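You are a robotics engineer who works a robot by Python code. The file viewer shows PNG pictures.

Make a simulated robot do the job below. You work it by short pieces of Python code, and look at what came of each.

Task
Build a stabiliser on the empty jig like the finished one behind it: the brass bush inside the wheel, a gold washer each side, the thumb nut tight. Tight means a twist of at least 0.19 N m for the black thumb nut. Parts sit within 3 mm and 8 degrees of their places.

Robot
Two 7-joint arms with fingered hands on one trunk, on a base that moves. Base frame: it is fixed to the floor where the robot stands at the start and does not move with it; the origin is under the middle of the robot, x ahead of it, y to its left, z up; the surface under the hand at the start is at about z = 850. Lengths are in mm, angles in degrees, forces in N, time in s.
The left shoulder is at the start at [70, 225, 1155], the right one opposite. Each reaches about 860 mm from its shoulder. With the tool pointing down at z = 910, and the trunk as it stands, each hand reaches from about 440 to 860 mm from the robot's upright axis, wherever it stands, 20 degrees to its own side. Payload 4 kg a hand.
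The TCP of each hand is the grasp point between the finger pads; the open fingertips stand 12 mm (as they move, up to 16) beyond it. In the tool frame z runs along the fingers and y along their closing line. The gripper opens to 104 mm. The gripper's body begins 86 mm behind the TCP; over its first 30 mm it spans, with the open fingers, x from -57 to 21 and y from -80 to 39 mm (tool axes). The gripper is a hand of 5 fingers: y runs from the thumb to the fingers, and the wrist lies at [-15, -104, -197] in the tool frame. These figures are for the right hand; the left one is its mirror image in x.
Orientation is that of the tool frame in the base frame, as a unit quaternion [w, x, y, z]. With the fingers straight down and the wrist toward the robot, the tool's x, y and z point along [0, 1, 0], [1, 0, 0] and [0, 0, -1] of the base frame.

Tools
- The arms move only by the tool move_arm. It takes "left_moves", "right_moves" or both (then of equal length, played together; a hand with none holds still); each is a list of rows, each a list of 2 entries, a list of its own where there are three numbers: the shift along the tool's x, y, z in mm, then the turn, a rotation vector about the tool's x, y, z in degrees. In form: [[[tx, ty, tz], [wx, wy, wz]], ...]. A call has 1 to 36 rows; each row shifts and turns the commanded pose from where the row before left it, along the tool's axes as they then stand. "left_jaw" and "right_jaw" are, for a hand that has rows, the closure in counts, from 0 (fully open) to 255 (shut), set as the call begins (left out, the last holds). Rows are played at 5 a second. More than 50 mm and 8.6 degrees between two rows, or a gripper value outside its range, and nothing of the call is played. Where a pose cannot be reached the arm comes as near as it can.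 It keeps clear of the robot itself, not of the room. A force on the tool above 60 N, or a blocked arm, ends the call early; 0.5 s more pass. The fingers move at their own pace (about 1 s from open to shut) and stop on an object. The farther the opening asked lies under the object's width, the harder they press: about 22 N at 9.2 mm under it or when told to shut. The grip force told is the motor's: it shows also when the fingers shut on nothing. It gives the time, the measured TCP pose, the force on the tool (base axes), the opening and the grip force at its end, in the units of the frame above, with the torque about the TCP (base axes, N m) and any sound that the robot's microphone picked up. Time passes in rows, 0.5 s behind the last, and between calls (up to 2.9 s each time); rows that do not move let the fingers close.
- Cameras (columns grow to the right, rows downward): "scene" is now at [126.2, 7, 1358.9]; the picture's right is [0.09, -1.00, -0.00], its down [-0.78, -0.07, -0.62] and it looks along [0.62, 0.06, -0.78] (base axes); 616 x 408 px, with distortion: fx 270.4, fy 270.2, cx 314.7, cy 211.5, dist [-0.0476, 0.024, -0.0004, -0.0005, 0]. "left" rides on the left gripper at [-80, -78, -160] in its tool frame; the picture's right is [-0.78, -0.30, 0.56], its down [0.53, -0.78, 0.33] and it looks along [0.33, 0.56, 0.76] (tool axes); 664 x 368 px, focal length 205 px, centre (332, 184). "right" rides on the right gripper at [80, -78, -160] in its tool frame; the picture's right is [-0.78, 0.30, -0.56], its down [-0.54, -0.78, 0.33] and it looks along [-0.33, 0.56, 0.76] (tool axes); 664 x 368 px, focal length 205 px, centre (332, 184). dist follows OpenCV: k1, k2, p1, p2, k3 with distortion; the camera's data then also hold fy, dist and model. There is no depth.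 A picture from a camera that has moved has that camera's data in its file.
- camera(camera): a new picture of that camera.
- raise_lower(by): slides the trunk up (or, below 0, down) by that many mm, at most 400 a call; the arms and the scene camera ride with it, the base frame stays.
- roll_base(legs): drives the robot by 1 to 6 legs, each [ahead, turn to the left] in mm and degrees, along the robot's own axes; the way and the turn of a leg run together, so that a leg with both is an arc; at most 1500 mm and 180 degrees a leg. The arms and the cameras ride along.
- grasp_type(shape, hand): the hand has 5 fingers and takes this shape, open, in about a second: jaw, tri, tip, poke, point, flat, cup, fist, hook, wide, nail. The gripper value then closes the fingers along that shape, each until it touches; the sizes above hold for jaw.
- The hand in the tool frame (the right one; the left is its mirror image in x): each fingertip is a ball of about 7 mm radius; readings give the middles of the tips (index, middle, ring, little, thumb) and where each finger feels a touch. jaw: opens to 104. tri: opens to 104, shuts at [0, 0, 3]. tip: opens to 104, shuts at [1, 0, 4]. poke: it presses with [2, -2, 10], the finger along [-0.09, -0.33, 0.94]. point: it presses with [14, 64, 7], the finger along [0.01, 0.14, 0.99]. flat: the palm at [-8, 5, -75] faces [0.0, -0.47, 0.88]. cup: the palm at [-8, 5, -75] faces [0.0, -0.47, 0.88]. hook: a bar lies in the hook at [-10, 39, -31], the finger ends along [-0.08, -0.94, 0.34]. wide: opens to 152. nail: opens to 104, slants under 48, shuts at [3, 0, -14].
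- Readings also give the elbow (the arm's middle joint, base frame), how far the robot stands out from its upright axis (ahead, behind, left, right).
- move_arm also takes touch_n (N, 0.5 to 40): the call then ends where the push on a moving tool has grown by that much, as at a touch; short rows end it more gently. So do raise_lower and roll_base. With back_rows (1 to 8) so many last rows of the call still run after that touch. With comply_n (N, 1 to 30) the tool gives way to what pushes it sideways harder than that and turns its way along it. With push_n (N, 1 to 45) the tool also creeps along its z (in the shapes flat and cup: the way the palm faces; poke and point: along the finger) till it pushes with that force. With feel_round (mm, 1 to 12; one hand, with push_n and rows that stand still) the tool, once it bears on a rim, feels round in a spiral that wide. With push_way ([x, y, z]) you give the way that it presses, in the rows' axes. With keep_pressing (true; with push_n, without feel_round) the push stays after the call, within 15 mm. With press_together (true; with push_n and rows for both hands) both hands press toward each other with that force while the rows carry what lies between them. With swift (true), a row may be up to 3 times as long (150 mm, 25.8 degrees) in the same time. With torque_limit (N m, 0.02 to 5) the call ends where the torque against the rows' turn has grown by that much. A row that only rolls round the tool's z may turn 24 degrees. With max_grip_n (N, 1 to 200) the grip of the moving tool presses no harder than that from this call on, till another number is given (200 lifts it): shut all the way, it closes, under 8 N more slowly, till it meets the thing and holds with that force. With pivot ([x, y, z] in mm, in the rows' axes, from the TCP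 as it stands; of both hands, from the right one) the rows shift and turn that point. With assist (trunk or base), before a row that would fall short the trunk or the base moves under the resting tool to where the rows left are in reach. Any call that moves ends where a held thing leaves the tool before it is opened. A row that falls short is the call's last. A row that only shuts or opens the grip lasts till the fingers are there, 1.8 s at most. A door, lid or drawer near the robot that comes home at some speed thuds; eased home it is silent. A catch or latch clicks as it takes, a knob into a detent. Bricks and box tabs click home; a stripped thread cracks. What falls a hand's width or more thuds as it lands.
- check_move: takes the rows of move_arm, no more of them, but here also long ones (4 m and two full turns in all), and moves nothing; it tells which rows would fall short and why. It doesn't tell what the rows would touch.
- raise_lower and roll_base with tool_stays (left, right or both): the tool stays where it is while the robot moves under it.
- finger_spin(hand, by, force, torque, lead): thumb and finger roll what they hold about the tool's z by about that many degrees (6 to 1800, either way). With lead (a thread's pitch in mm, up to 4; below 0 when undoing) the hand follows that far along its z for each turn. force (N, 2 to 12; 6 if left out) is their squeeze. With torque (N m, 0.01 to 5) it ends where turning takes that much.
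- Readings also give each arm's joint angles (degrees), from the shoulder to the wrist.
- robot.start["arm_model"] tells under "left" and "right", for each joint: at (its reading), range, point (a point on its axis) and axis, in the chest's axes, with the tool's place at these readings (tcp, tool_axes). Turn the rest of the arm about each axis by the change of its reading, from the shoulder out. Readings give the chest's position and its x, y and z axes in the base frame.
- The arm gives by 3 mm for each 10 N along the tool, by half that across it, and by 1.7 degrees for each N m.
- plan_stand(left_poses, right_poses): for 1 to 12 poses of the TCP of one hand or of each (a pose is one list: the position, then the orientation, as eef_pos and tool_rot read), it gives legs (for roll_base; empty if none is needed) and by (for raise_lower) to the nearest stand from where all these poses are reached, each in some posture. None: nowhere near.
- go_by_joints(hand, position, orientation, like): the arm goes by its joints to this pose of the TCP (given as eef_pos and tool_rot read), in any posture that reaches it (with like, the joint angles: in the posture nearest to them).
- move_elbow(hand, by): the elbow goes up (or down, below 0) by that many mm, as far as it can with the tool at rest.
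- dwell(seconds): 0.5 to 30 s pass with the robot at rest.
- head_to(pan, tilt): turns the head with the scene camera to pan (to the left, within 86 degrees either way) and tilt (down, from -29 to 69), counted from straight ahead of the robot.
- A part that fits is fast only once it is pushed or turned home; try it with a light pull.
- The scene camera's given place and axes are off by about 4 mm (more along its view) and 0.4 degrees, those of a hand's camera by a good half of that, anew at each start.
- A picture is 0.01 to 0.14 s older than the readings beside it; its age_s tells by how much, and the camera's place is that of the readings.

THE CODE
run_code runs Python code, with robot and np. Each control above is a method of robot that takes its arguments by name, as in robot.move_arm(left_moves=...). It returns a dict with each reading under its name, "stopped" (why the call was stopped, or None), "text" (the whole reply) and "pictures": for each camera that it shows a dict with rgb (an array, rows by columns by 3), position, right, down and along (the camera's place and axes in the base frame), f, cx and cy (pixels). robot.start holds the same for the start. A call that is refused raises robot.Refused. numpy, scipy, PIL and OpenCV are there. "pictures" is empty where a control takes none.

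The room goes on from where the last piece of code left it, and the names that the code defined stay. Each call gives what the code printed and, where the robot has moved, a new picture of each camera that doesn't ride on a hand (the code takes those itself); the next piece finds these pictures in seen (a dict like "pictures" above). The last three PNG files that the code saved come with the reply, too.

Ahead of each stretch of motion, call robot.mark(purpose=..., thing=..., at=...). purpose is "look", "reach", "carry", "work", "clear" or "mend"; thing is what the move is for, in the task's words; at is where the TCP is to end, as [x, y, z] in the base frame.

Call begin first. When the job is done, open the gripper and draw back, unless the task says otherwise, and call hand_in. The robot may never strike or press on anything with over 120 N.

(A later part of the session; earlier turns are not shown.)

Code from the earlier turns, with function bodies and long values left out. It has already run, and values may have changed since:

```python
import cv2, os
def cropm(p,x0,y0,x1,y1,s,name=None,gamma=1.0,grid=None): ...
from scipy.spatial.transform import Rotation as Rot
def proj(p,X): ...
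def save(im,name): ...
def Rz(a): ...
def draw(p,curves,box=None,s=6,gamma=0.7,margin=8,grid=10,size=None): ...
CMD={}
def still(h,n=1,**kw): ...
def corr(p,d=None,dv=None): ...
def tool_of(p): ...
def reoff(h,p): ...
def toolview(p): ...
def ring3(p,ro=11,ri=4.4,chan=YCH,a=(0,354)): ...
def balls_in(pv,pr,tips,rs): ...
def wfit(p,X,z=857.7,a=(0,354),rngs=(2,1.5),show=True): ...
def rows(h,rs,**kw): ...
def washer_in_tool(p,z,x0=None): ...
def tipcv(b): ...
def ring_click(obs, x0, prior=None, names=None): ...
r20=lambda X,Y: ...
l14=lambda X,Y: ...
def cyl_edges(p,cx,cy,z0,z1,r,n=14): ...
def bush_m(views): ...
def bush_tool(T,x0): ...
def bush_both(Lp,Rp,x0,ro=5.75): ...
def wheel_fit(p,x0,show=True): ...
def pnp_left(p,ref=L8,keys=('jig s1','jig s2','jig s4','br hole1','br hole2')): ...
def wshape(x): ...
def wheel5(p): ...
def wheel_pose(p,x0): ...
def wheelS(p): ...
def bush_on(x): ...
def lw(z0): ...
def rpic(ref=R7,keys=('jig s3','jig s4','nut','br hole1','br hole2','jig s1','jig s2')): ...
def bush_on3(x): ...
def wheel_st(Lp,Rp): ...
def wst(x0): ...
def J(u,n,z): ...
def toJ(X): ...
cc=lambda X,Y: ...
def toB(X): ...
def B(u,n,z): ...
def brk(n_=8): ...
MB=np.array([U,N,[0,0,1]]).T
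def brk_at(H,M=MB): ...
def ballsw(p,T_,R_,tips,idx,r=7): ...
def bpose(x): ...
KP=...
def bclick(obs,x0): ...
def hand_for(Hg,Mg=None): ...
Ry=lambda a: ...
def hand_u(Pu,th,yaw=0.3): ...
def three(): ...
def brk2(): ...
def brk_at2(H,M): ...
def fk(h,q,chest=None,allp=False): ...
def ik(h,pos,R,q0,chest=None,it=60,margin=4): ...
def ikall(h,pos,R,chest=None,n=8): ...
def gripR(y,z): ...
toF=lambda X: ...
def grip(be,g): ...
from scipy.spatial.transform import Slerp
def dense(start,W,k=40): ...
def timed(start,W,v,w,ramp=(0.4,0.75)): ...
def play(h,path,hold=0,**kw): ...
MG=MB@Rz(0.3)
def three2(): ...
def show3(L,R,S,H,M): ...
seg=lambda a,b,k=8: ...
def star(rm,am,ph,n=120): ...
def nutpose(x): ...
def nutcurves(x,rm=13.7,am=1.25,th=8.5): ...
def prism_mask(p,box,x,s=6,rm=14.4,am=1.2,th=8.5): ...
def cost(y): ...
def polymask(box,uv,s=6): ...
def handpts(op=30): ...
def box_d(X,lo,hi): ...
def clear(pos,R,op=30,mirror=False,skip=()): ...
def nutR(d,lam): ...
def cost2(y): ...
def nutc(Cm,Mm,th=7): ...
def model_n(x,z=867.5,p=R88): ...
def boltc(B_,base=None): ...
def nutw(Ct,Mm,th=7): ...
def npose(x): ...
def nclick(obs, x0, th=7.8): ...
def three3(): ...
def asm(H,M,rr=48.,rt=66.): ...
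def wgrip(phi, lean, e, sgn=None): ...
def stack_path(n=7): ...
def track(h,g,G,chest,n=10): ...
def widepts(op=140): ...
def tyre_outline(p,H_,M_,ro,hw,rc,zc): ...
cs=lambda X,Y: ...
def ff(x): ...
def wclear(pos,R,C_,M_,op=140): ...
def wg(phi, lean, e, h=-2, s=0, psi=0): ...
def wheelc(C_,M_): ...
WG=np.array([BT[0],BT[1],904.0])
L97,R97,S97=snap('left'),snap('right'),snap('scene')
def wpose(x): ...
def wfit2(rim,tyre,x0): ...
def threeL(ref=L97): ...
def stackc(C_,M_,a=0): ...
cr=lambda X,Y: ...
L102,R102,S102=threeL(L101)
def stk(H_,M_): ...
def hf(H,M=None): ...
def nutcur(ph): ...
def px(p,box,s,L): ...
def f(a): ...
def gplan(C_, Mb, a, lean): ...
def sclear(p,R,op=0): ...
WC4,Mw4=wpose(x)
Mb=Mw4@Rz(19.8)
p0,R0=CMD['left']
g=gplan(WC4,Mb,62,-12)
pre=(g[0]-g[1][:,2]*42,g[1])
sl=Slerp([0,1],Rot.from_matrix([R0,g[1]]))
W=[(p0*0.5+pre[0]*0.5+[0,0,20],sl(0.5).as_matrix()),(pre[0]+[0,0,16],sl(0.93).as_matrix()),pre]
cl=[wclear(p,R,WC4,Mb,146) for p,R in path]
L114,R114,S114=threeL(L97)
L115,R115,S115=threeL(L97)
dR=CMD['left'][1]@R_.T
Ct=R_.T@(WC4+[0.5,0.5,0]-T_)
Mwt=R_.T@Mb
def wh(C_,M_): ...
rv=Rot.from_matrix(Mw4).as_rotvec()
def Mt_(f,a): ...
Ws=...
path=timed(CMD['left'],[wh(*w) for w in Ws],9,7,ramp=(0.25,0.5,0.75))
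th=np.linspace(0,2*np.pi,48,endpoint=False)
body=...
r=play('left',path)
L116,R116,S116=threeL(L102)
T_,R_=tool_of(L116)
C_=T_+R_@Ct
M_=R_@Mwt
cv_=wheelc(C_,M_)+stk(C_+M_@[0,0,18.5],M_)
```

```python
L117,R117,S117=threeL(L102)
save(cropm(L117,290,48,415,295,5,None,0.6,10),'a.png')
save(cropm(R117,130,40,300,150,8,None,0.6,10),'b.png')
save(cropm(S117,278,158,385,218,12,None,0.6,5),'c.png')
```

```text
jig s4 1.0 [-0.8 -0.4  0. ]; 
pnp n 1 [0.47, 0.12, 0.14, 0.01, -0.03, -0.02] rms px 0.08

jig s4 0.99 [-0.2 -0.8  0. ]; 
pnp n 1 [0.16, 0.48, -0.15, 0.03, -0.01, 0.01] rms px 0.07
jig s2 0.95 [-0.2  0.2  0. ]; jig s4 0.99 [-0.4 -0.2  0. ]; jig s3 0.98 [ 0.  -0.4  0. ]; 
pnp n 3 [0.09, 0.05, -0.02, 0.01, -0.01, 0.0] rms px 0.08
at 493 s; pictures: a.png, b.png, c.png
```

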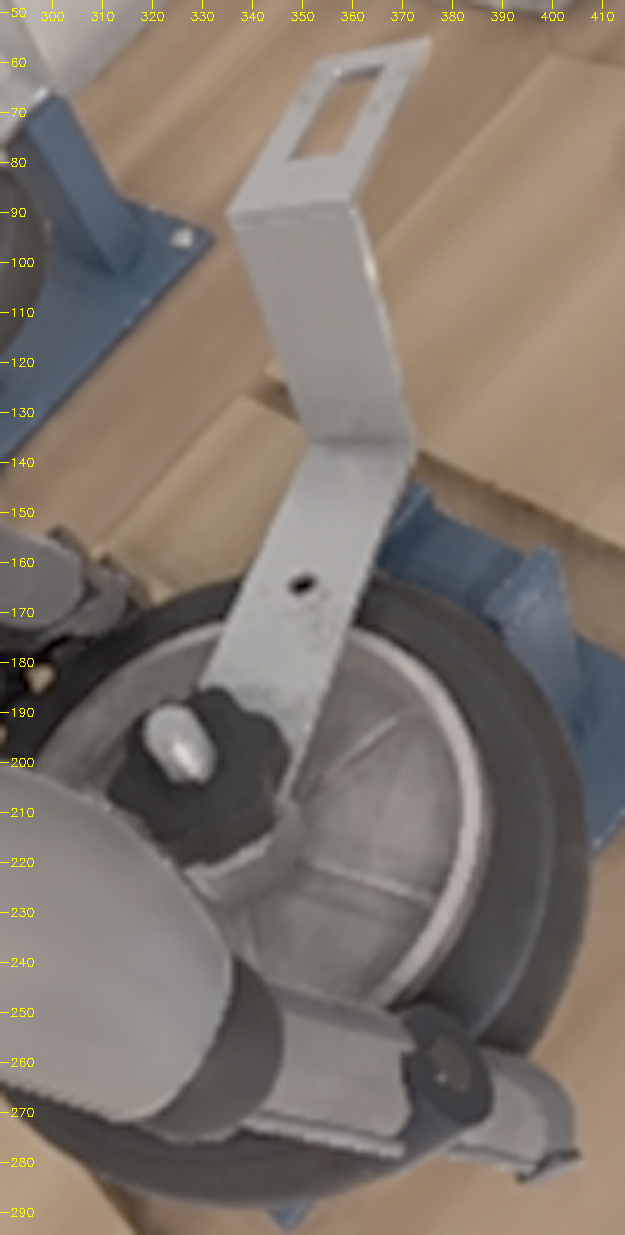

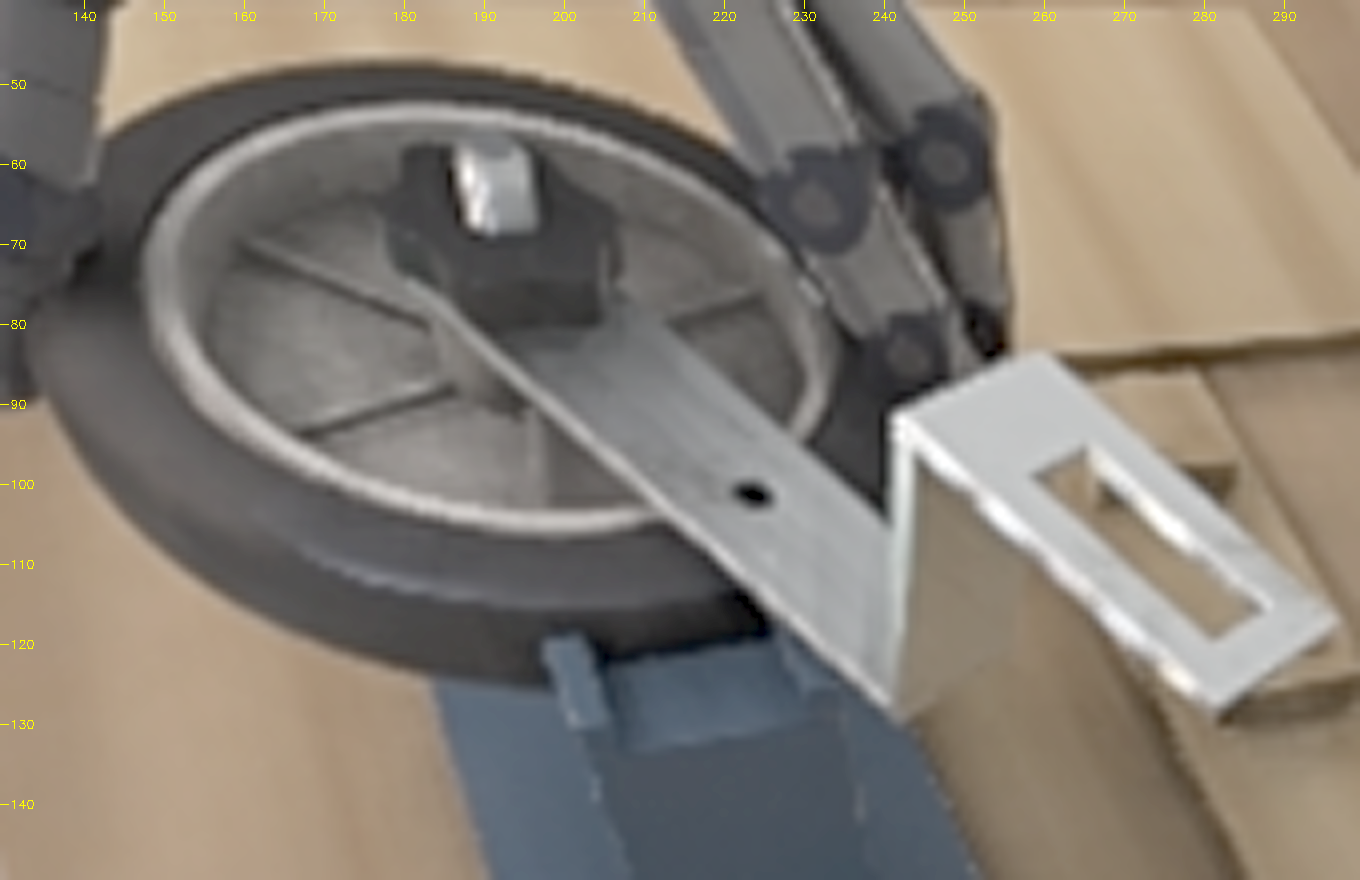

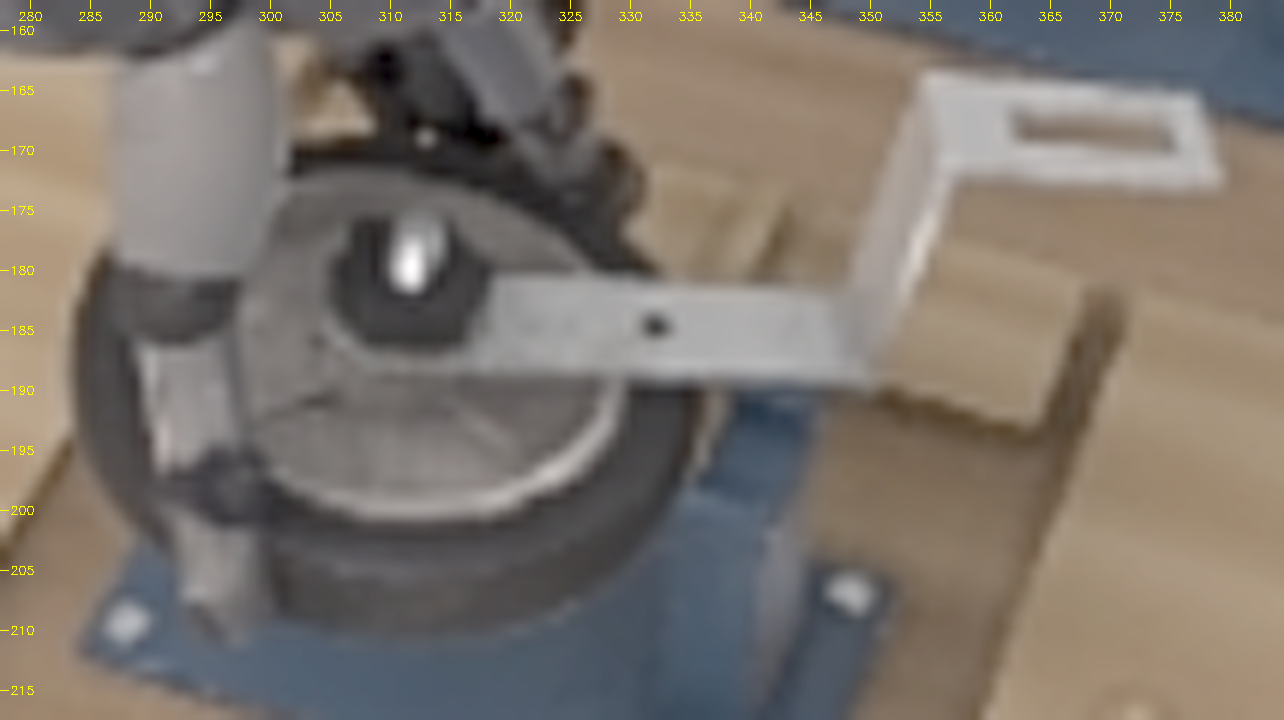

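```python
def cl_(p,box,s,D): return [(p,k,(box[0]+a/s-0.5,box[1]+b/s-0.5)) for k,(a,b) in D.items()]
ob=cl_(L117,(290,48),5,dict(tip=(166,724),h2=(302,584),tp=(229,210),tm=(351,198),ep=(319,58),em=(431,37)))\
  +cl_(R117,(130,40),8,dict(tip=(490,152),h2=(753,494),tm=(893,410),tp=(1040,350),em=(1215,708),ep=(1340,617)))\
  +cl_(S117,(278,158),12,dict(tip=(420,225),h2=(655,326),tp=(922,73),ep=(1200,93),em=(1223,182)))
xb=bclick(ob,list(J(8,-2,940))+[0,8,18]); H5,M5=bpose(xb)
print('H',toJ(H5),'head',toJ(H5+M5@[0,0,-39]),'bar',toJ(H5+M5@[79,-12,-3]),'axis J',MB.T@M5[:,2])
rim=px(R117,(130,40),8,[(160,280),(215,180),(320,125),(440,112),(560,135),(680,185),(810,290),(820,390),(620,520),(520,522),(380,495),(250,435),(175,345)])\
   +px(L117,(290,48),5,[(360,633),(430,680),(470,770),(470,870),(440,950),(210,630),(120,670),(55,745)])
tyre=px(R117,(130,40),8,[(120,125),(260,75),(400,60),(540,80),(700,145),(60,430),(150,550),(280,635),(430,680)])+px(L117,(290,48),5,[(440,615),(530,700),(580,810),(588,900),(565,1010),(380,1180),(250,1205),(100,1180),(220,580)])
x=wfit2(rim,tyre,list(H5-M5[:,2]*18.5)+[5,0])
WC5,Mw5=wpose(x); print('wheel',toJ(WC5),'axis J',MB.T@Mw5[:,2],'H in wheel',(H5-WC5)@Mw5)
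T_,R_=tool_of(L117); print('wheel in tool',R_.T@(WC5-T_),R_.T@Mw5[:,2])
cv_=wheelc(WC5,Mw5)+stk(H5,M5)
save(draw(L117,cv_,box=(270,45,440,300),s=5),'a.png')
save(draw(R117,cv_,box=(130,40,300,150),s=7),'b.png')
```

```text
click fit [485.44, 58.27, 941.78, -2.77, 8.71, 26.36] [-0.   0.1 -0.2  0.3 -0.3  0.2  0.2 -0.4 -0.3 -0.   0.2 -0.2  0.  -0.5  0.1  0.1  0.3  1.  -0.  -0.1 -0.1 -0.5 -0.2  0.1  0.4  0.1  0.1  0.2  0.2  0.3 -0.4
  0.2  0.2  0.1]
H [ 11.47  -4.3  941.78] head [  6.2   -7.46 903.26] bar [ 86.32  19.35 926.56] axis J [0.14 0.08 0.99]
[483.94  61.91 924.07   7.41   0.41] [-2.2 -1.1 -0.9 -0.2  1.2  0.  -0.1 -0.2  0.2  1.3  2.2  1.1  0.1 -1.5 -0.1  0.7 -1.  -1.1 -0.3 -0.8 -0.2 -0.2 -1.  -1.3  0.9  0.7 -0.  -0.4 -0.5  0.2 -0.2
  1.   1.1 -0.1  0.5  1.6  0.1  0.5 -0.9]
wheel [  8.38  -6.76 924.07] axis J [0.12 0.04 0.99] H in wheel [ 1.38 -1.33 18.03]
wheel in tool [-2.86  0.98  1.07] [-0.3   0.1  -0.95]
at 493 s; pictures: a.png, b.png
```

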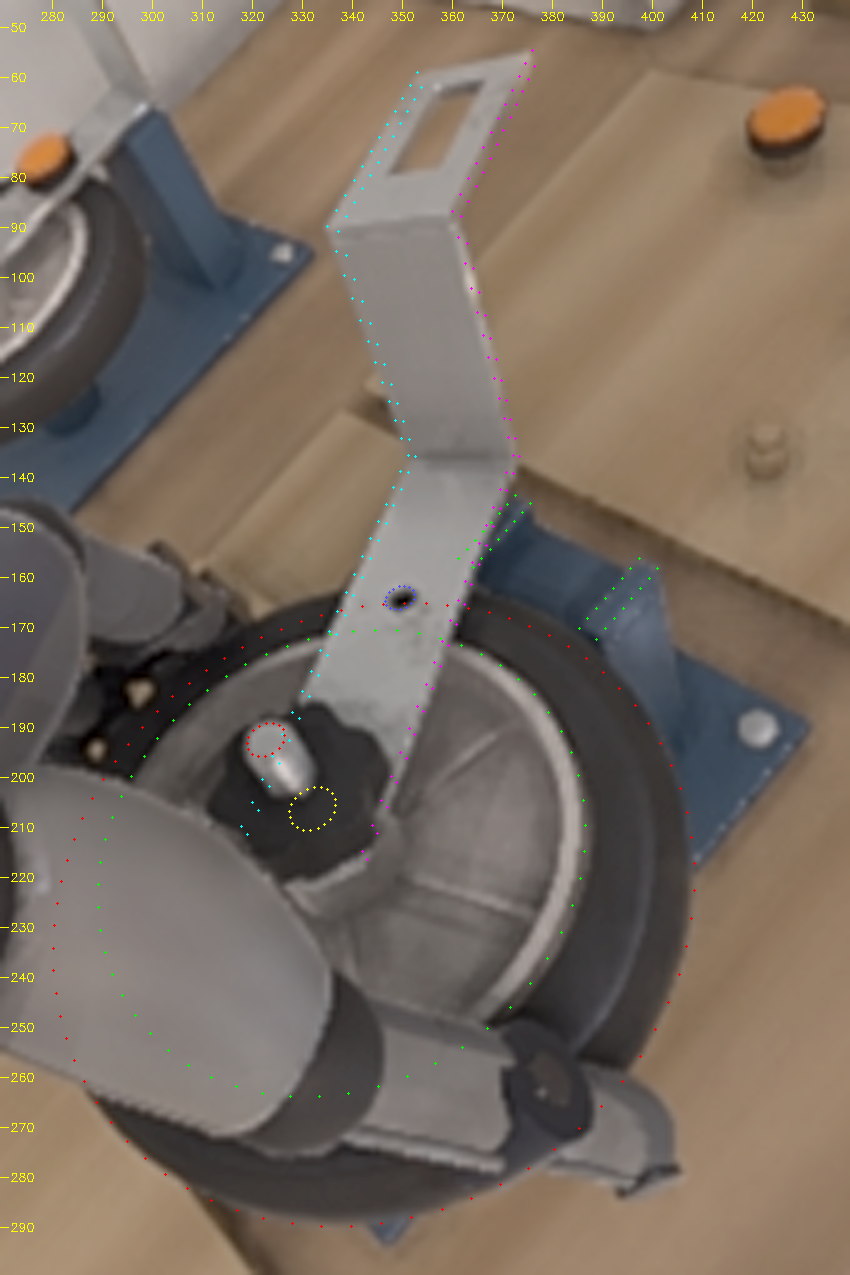

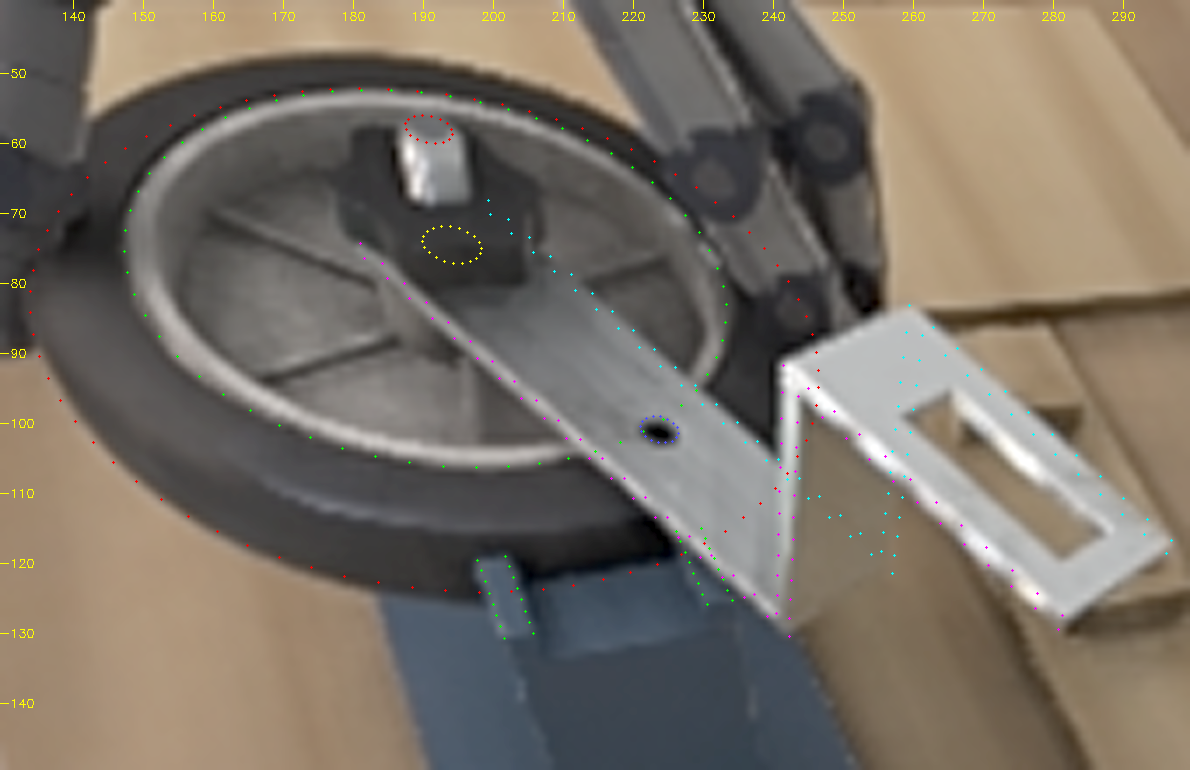

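```python
reoff('left',L117)
T_,R_=tool_of(L117); dR=CMD['left'][1]@R_.T
Ht=R_.T@(H5-T_); Mt=R_.T@M5; Ct=R_.T@(WC5-T_); Mwt=R_.T@Mw5
Ws=[(J(4,-1,945),MB@Rz(25)),(J(0,0,944),MB@Rz(12)),(J(0,0,940),MG)]
path=timed(CMD['left'],[hf(*w) for w in Ws],5,4,ramp=(0.25,0.5,0.75))
mn=[]
for p,R in path:
    Rm=dR.T@R; X=p+Rm@Ht+(body-[0,0,18.5])@(Rm@Mt).T; Xj=np.array([toJ(x) for x in X])
    dp=np.hypot(np.maximum(0,np.hypot(Xj[:,0],Xj[:,1])-14),np.maximum(0,Xj[:,2]-889)).min(); dq=box_d(Xj,[70,-17,855],[88,18,926]).min()
    mn.append((round(dp),round(dq,1),wclear(p,R,p+Rm@Ct,Rm@Mt,118)['post'][0]))
print(mn)
assert min(m[2] for m in mn)>8 and min(m[1] for m in mn[2:])>1
r=play('left',path)
L118,R118,S118=threeL(L102)
T_,R_=tool_of(L118); Hs=T_+R_@Ht; Ms=R_@Mt
print(toJ(Hs),np.degrees(Rot.from_matrix(MB.T@Ms).as_rotvec()))
save(draw(L118,stk(Hs,Ms),box=(290,45,420,240),s=6),'a.png')
save(draw(R118,stk(Hs,Ms),box=(165,35,270,185),s=8),'b.png')
save(draw(S118,stk(Hs,Ms),box=(290,160,385,235),s=12),'c.png')
```

```text
tool [485.24  64.81 924.5 ] reading [486.7  65.1 925. ] rot err [-0.43 -0.13 -0.1 ]
[(14, np.float64(1.1), 38.3), (15, np.float64(1.9), 39.7), (16, np.float64(3.3), 42.0), (17, np.float64(5.1), 45.0), (17, np.float64(6.2), 42.1), (17, np.float64(7.4), 39.2), (17, np.float64(8.6), 36.2), (16, np.float64(9.0), 32.5), (14, np.float64(9.0), 28.2), (13, np.float64(9.1), 25.0), (13, np.float64(9.0), 22.9), (12, np.float64(9.0), 21.8)]
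stopped: None
t: 498.2 | left joints allow a turn about the tool's z of: [70.0, -200.0]
left pos [494.6  71.6 921.4] rot [-19.83   3.55 -68.65] F [-0.6, 0.6, -3.2] T [0.07, -0.02, 0.02] w 104.4 gf 22.0 wide
   tips [[1.6, 66.2, -1.4], [17.7, 60.2, 2.8], [33.3, 55.3, 1.4], [43.1, 49.2, -15.4], [-31.2, -59.9, -1.6]] q [81.8, 37.0, -92.1, 78.8, 126.1, -52.1, -38.4]
    left_touch: [[1.0, 62.2, -5.6], [16.9, 56.8, 3.4], [30.5, 50.9, 1.5], -, [-26.0, -55.2, -12.4]]
   meas-cmd [-0.3   0.28 -0.54]
jig s4 1.0 [-0.8 -0.6  0. ]; 
pnp n 1 [0.45, 0.2, 0.19, 0.02, -0.03, -0.02] rms px 0.09

jig s4 0.98 [-0.6 -0.8  0. ]; 
pnp n 1 [0.39, 0.33, -0.22, 0.02, -0.02, 0.01] rms px 0.09
jig s2 0.95 [0.  0.2 0. ]; jig s4 0.97 [-0.6  0.2  0. ]; jig s3 0.99 [-0.6  0.   0. ]; 
pnp n 3 [0.1, -0.04, 0.05, -0.01, -0.02, 0.0] rms px 0.07
[  0.53  -0.88 939.3 ] [-0.14  0.17  0.25]
at 512 s; pictures: scene, a.png, b.png, c.png
```

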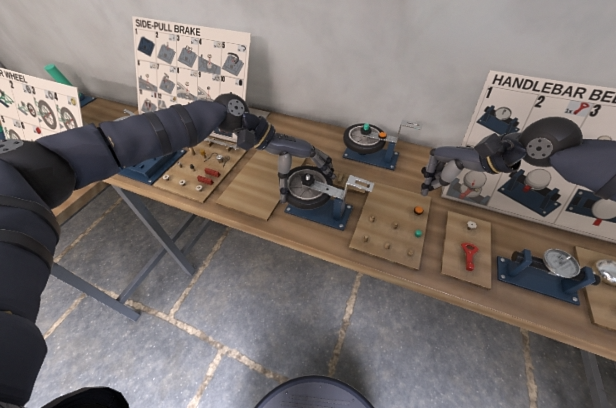

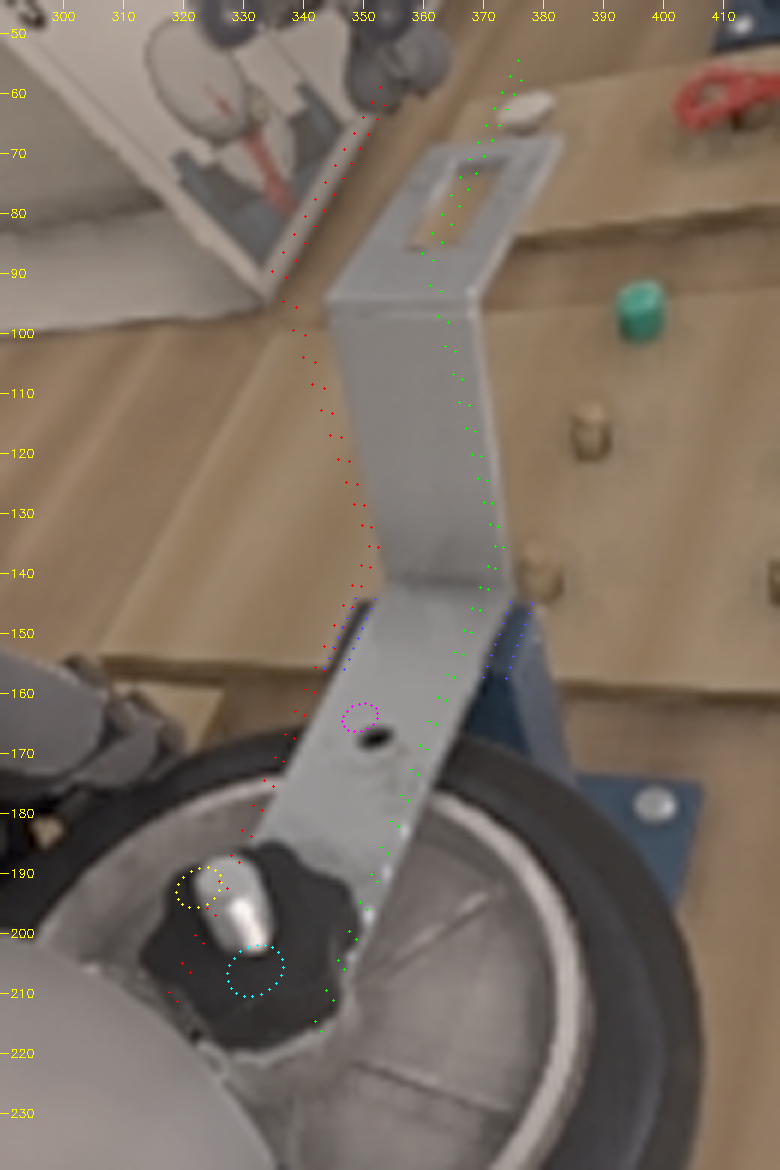

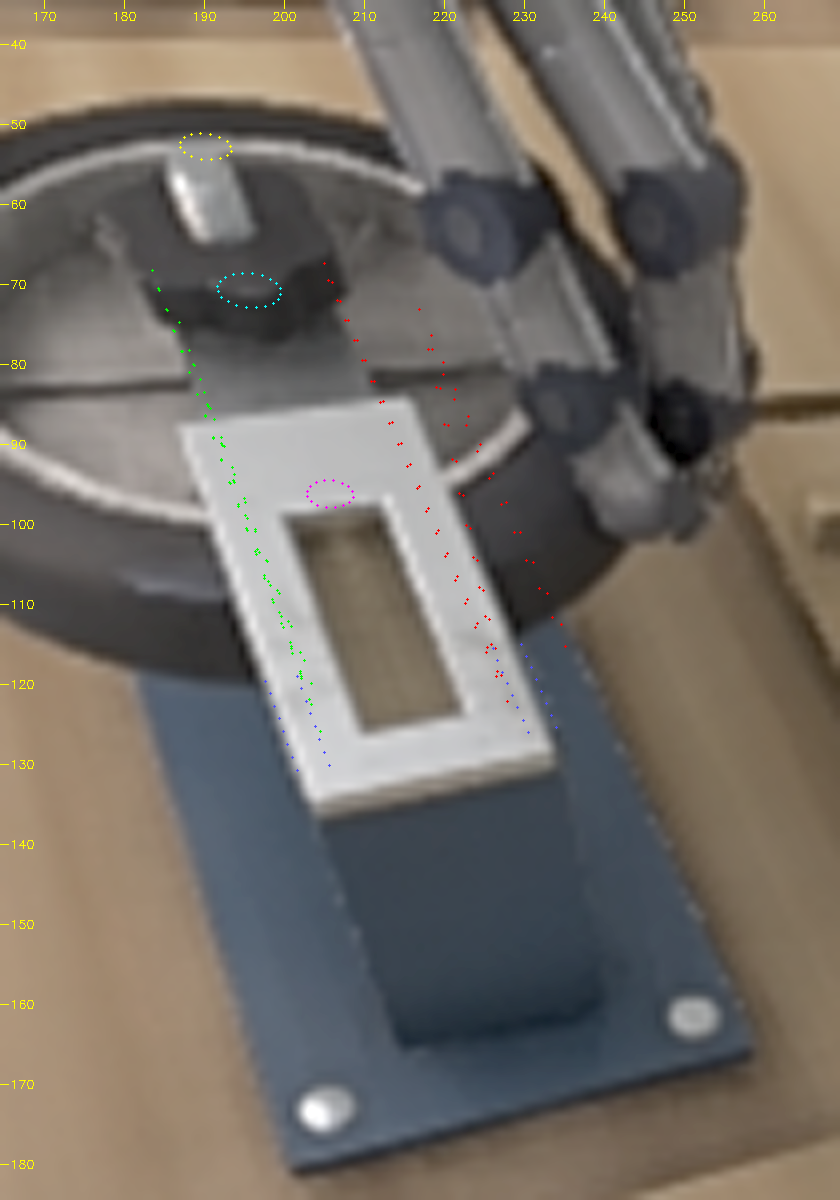

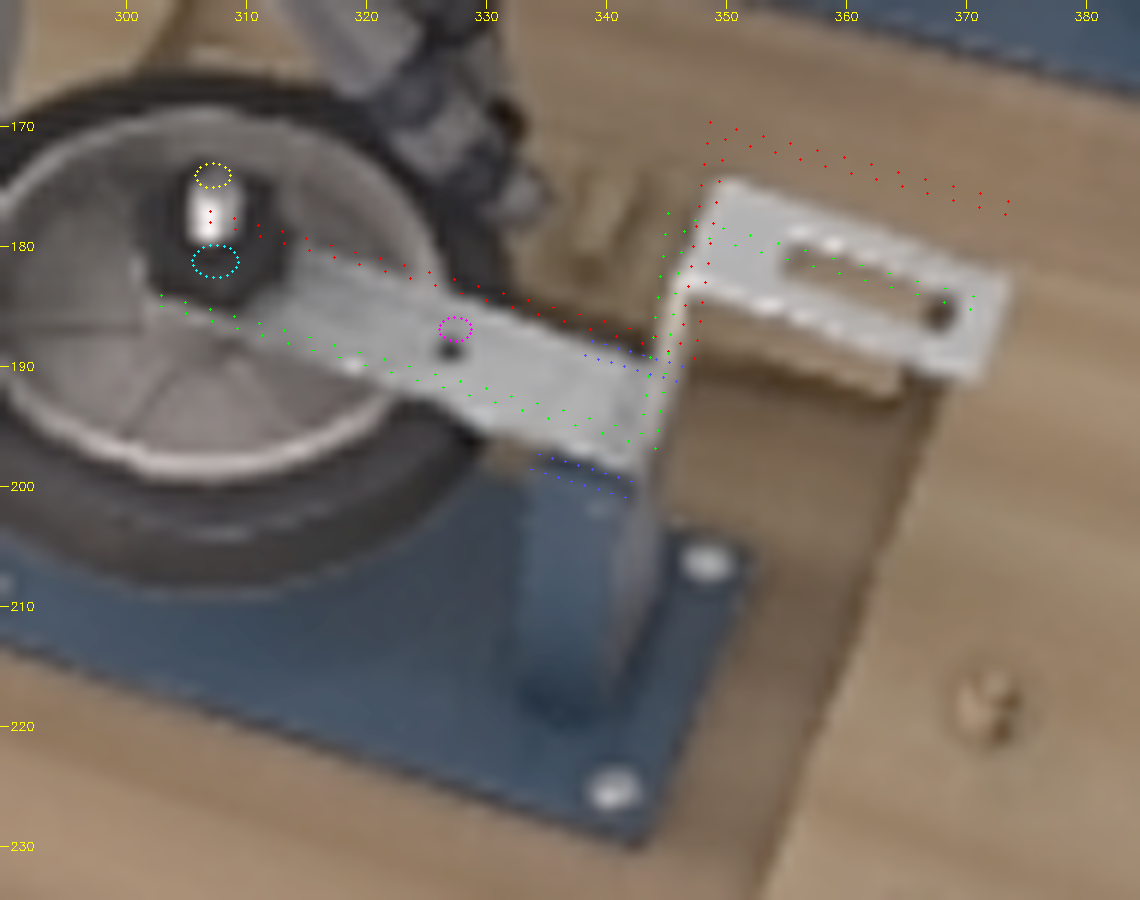

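```python
ob=cl_(L118,(290,45),6,dict(tip=(220,878),h2=(374,737),tp=(325,295),tm=(474,287),ep=(425,150),em=(565,133)))\
  +cl_(R118,(165,35),8,dict(tip=(197,152),tm=(179,425),tp=(408,398),em=(312,803),ep=(556,750)))\
  +cl_(S118,(290,160),12,dict(tip=(215,185),h2=(450,351),tp=(720,177),ep=(1012,273),em=(978,375)))
xb=bclick(ob,list(Hs)+[0,5,0]); H6,M6=bpose(xb)
print('H',toJ(H6),'head',toJ(H6+M6@[0,0,-39]),'bar',toJ(H6+M6@[79,0,-3]),'heel',toJ(H6+M6@[91,0,-3]))
def track(ob,new):
    out=[]
    for p,k,uv in ob:
        q=new[p['cam']]; a=cv2.resize(cv2.getRectSubPix(p['rgb'],(11,11),tuple(map(float,uv))),None,fx=5,fy=5,interpolation=cv2.INTER_CUBIC)
        b=cv2.resize(cv2.getRectSubPix(q['rgb'],(27,27),tuple(map(float,uv))),None,fx=5,fy=5,interpolation=cv2.INTER_CUBIC)
        m=cv2.matchTemplate(b,a,cv2.TM_CCOEFF_NORMED); _,mx,_,loc=cv2.minMaxLoc(m); d=(np.array(loc)-40)/5
        print(p['cam'][0],k,round(mx,2),d,end='; ')
        if mx>0.85: out.append((q,k,tuple(np.array(uv)+d)))
    print(); return out
L119,R119,S119=threeL(L102)
ob2=track(ob,dict(left=L119,right=R119,scene=S119))
xb2=bclick(ob2,xb); H6,M6=bpose(xb2)
print('H',toJ(H6),'head',toJ(H6+M6@[0,0,-39]),'bar',toJ(H6+M6@[79,0,-3]),'heel',toJ(H6+M6@[91,0,-3]))
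save(draw(L119,stk(H6,M6),box=(290,45,420,240),s=6),'a.png')
save(draw(R119,stk(H6,M6),box=(165,35,270,185),s=8),'b.png')
```

```text
click fit [490.61, 68.47, 939.83, 2.99, 5.83, 0.34] [-0.1 -0.2 -0.2  0.6 -0.5  0.3 -0.5  0.4  0.2 -0.7 -0.7 -0.3 -1.   0.  -0.4  0.4  0.   0.1 -0.  -0.2 -0.2  0.1  0.2  0.1 -0.  -0.   0.4  0.   0.3  0.3  0.2
  0.3]
H [  0.24  -2.16 939.83] head [ -3.73  -0.15 901.09] bar [ 78.52  -1.32 928.85] heel [ 90.46  -1.22 927.63]
jig s4 1.0 [-0.8 -0.6  0. ]; 
pnp n 1 [0.45, 0.2, 0.19, 0.02, -0.03, -0.02] rms px 0.09

jig s4 0.98 [-0.4 -1.   0. ]; 
pnp n 1 [0.26, 0.41, -0.28, 0.03, -0.01, 0.01] rms px 0.09
jig s2 0.95 [0.  0.2 0. ]; jig s4 0.97 [-0.6  0.2  0. ]; jig s3 0.99 [-0.6 -0.2  0. ]; 
pnp n 3 [0.1, -0.02, 0.04, -0.01, -0.02, 0.01] rms px 0.08
l tip 0.99 [0.2 0.2]; l h2 0.99 [0.4 0.2]; l tp 0.99 [0.8 0. ]; l tm 0.96 [1. 0.]; l ep 0.98 [0.4 0. ]; l em 0.96 [ 0.8 -0.2]; r tip 0.99 [0.  0.2]; r tm 0.99 [-0.4  0. ]; r tp 1.0 [-0.4  0.2]; r em 1.0 [-0.6  0. ]; r ep 1.0 [-0.6  0.2]; s tip 0.99 [0. 0.]; s h2 0.95 [0. 0.]; s tp 1.0 [0. 0.]; s ep 0.99 [0. 0.]; s em 0.99 [ 0.  -0.2]; 
click fit [490.29, 68.34, 939.69, 2.79, 5.71, 0.19] [-0.  -0.4 -0.3  0.3 -1.   0.4 -1.2  0.4  0.2 -0.7 -1.1 -0.1 -1.2  0.  -0.5  0.4  0.1  0.1 -0.2 -0.1 -0.2 -0.   0.3  0.2  0.   0.1  0.5  0.1  0.4  0.5  0.2
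  0.6]
H [  0.45  -2.43 939.69] head [ -3.43  -0.55 900.93] bar [ 78.76  -1.84 928.86] heel [ 90.7   -1.77 927.67]
at 525 s; pictures: a.png, b.png
```

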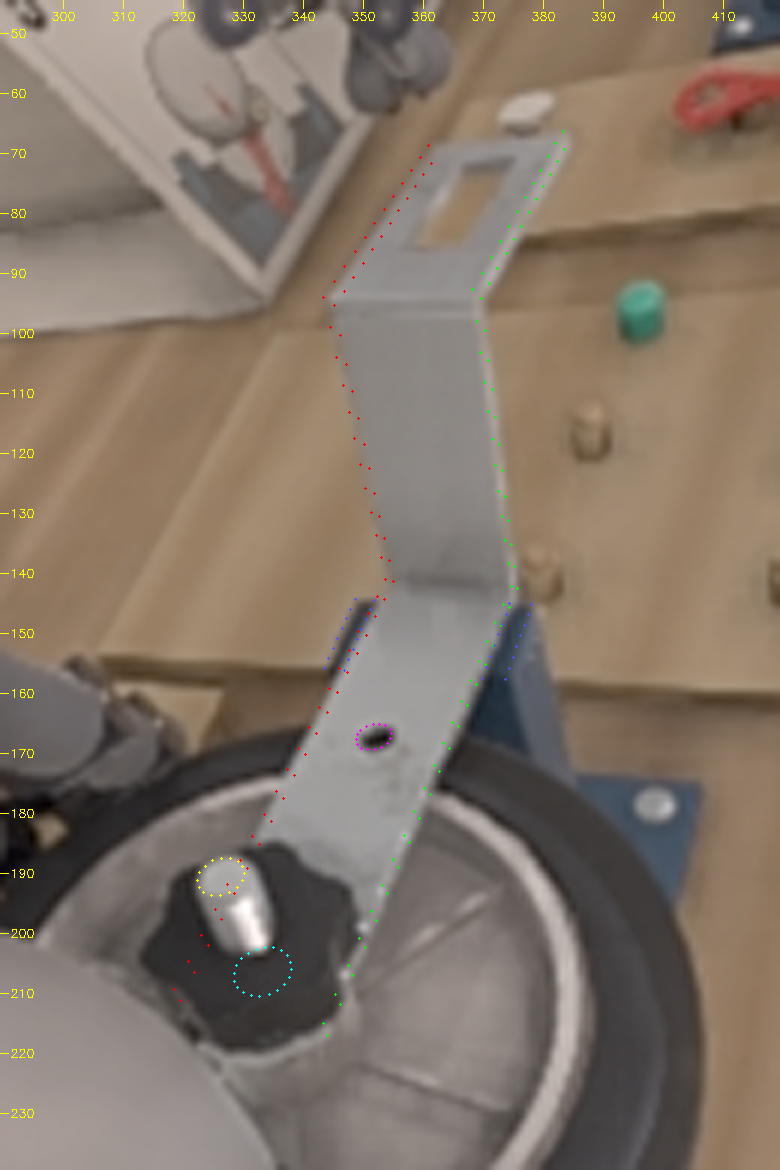

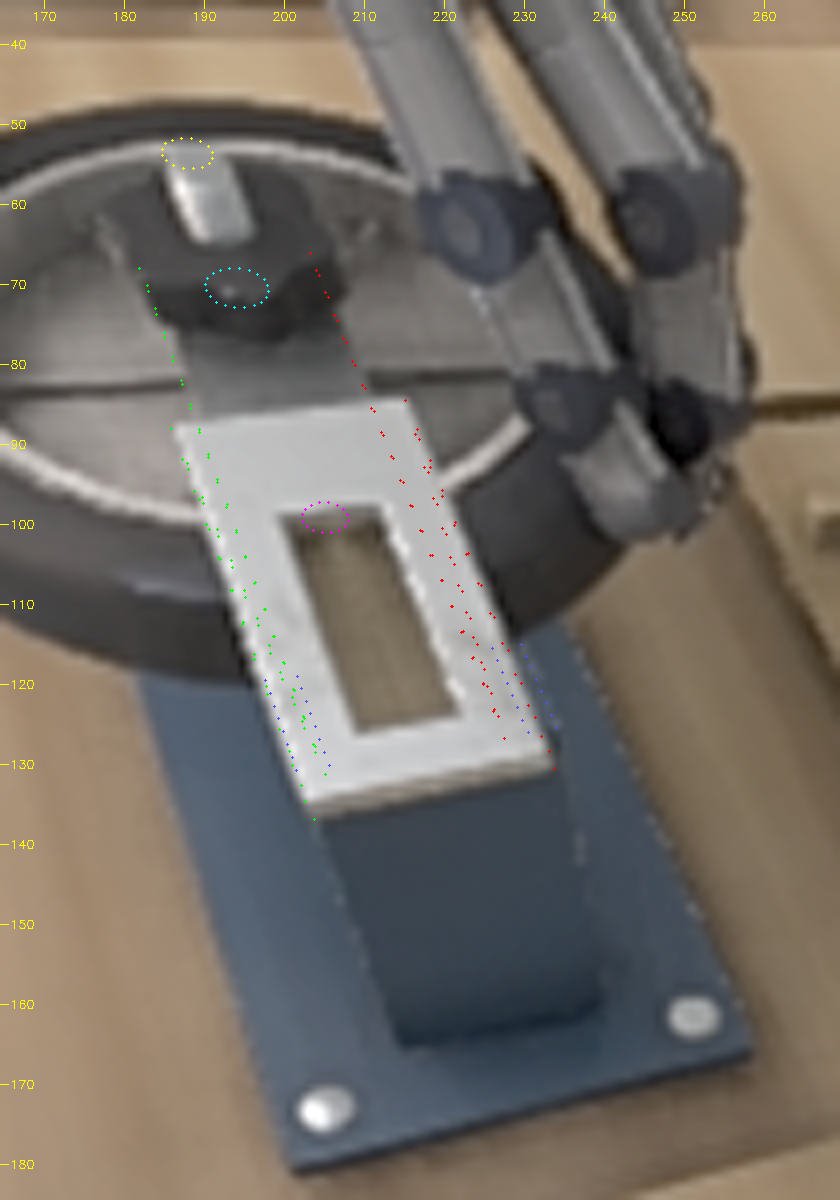

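```python
def track2(ob,new,H0,M0,H1,M1,show=True):
    out=[]
    for p,k,uv in ob:
        q=new[p['cam']]; sh=proj(corr(q),H1+M1@np.array(KP[k]))[0]-proj(corr(p),H0+M0@np.array(KP[k]))[0]; c0=np.array(uv)+sh
        a=cv2.resize(cv2.getRectSubPix(p['rgb'],(9,9),tuple(map(float,uv))),None,fx=5,fy=5,interpolation=cv2.INTER_CUBIC)
        b=cv2.resize(cv2.getRectSubPix(q['rgb'],(25,25),tuple(map(float,c0))),None,fx=5,fy=5,interpolation=cv2.INTER_CUBIC)
        m=cv2.matchTemplate(cv2.cvtColor(b,cv2.COLOR_RGB2GRAY),cv2.cvtColor(a,cv2.COLOR_RGB2GRAY),cv2.TM_CCOEFF_NORMED); _,mx,_,loc=cv2.minMaxLoc(m); d=(np.array(loc)-40)/5
        if show: print(p['cam'][0],k,round(mx,2),d,end='; ')
        if mx>0.85: out.append((q,k,tuple(c0+d)))
    print(); return out
def inhand(L,H,M):
    global Ht,Mt,dR
    reoff('left',L); T_,R_=tool_of(L); dR=CMD['left'][1]@R_.T; Ht=R_.T@(H-T_); Mt=R_.T@M
def xof(H,M): return list(H)+list(np.degrees(Rot.from_matrix(MB.T@M).as_rotvec()))
def rep(H,M): print('H',toJ(H),'rot',np.round(xof(H,M)[3:],2),'head',toJ(H+M@[0,0,-39]),'bar',toJ(H+M@[79,0,-3]))
inhand(L119,H6,M6)
Mh=Slerp([0,1],Rot.from_matrix([M6,MG]))(0.6).as_matrix()
path=timed(CMD['left'],[hf(J(0,-0.5,938),Mh),hf(J(0,0,932.5),MG)],3,1.8)
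r=play('left',path,touch_n=6)
L120,R120,S120=threeL(L102)
T_,R_=tool_of(L120); Hs=T_+R_@Ht; Ms=R_@Mt; rep(Hs,Ms)
ob3=track2(ob2,dict(left=L120,right=R120,scene=S120),H6,M6,Hs,Ms)
H7,M7=bpose(bclick(ob3,xof(Hs,Ms))); rep(H7,M7)
save(draw(L120,stk(H7,M7),box=(290,45,420,240),s=6),'a.png')
save(draw(R120,stk(H7,M7),box=(165,35,270,185),s=8),'b.png')
save(draw(S120,stk(H7,M7),box=(290,160,385,235),s=12),'c.png')
```

```text
tool [493.69  71.19 921.42] reading [494.6  71.6 921.4] rot err [-0.26 -0.03 -0.15]
stopped: None
t: 529.4 | left joints allow a turn about the tool's z of: [60.0, -190.0]
left pos [495.1  70.  915.1] rot [-26.47   4.6  -67.79] F [-0.1, 0.3, -3.1] T [0.05, -0.03, -0.03] w 104.4 gf 21.6 wide
   tips [[1.6, 66.2, -1.4], [17.7, 60.2, 2.8], [33.3, 55.3, 1.4], [43.1, 49.2, -15.4], [-30.5, -59.4, -2.5]] q [77.7, 35.8, -88.8, 73.7, 131.2, -55.3, -42.4]
    left_touch: [[0.9, 62.2, -3.3], [16.9, 57.1, 4.0], [30.8, 52.0, 2.4], -, [-25.8, -53.4, -12.3]]
   meas-cmd [0.32 0.57 1.24]
jig s4 1.0 [-0.8 -0.4  0. ]; 
pnp n 1 [0.47, 0.12, 0.14, 0.01, -0.03, -0.02] rms px 0.08

jig s4 0.95 [ 0.6 -0.4  0. ]; 
pnp n 1 [-0.39, 0.15, -0.11, 0.01, 0.02, -0.01] rms px 0.07
jig s2 0.94 [0.  0.2 0. ]; jig s4 0.97 [-0.6  0.2  0. ]; jig s3 1.0 [-0.6 -0.2  0. ]; 
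pnp n 3 [0.1, -0.02, 0.04, -0.01, -0.02, 0.01] rms px 0.08
H [ -0.05   0.29 932.43] rot [0.   0.32 0.13] head [ -0.27   0.29 893.43] bar [ 78.93   0.47 929.  ]
l tip 0.98 [ 1.4 -1. ]; l h2 1.0 [0.8 1. ]; l tp 0.97 [3.2 2. ]; l tm 0.88 [3.  3.4]; l ep 0.8 [-1.6  1. ]; l em 0.57 [2.2 3.6]; r tip 0.91 [-1.   2.4]; r tm 0.85 [5.2 6.6]; r tp 0.85 [-2.  6.]; r em 0.84 [-0.6  8. ]; r ep 0.99 [-1.  8.]; s tip 0.95 [0.4 1. ]; s h2 0.93 [0. 1.]; s tp 1.0 [0.8 2.4]; s ep 0.98 [0.6 3.6]; s em 0.96 [0.6 4. ]; 
click fit [492.98, 66.85, 931.27, 2.11, 2.2, -0.34] [ 0.5 -0.2 -0.1  0.5  0.1  0.4 -0.1  0.2 -0.  -0.4  1.  -0.2 -0.7 -0.4  0.6 -0.1  0.4  0.1  0.6  0.1  0.4  0.   0.1  0.1]
H [  1.14   0.57 931.27] rot [ 2.11  2.2  -0.34] head [ -0.35   2.01 892.32] bar [ 79.96   0.27 925.23]
at 543 s; pictures: scene, a.png, b.png, c.png
```

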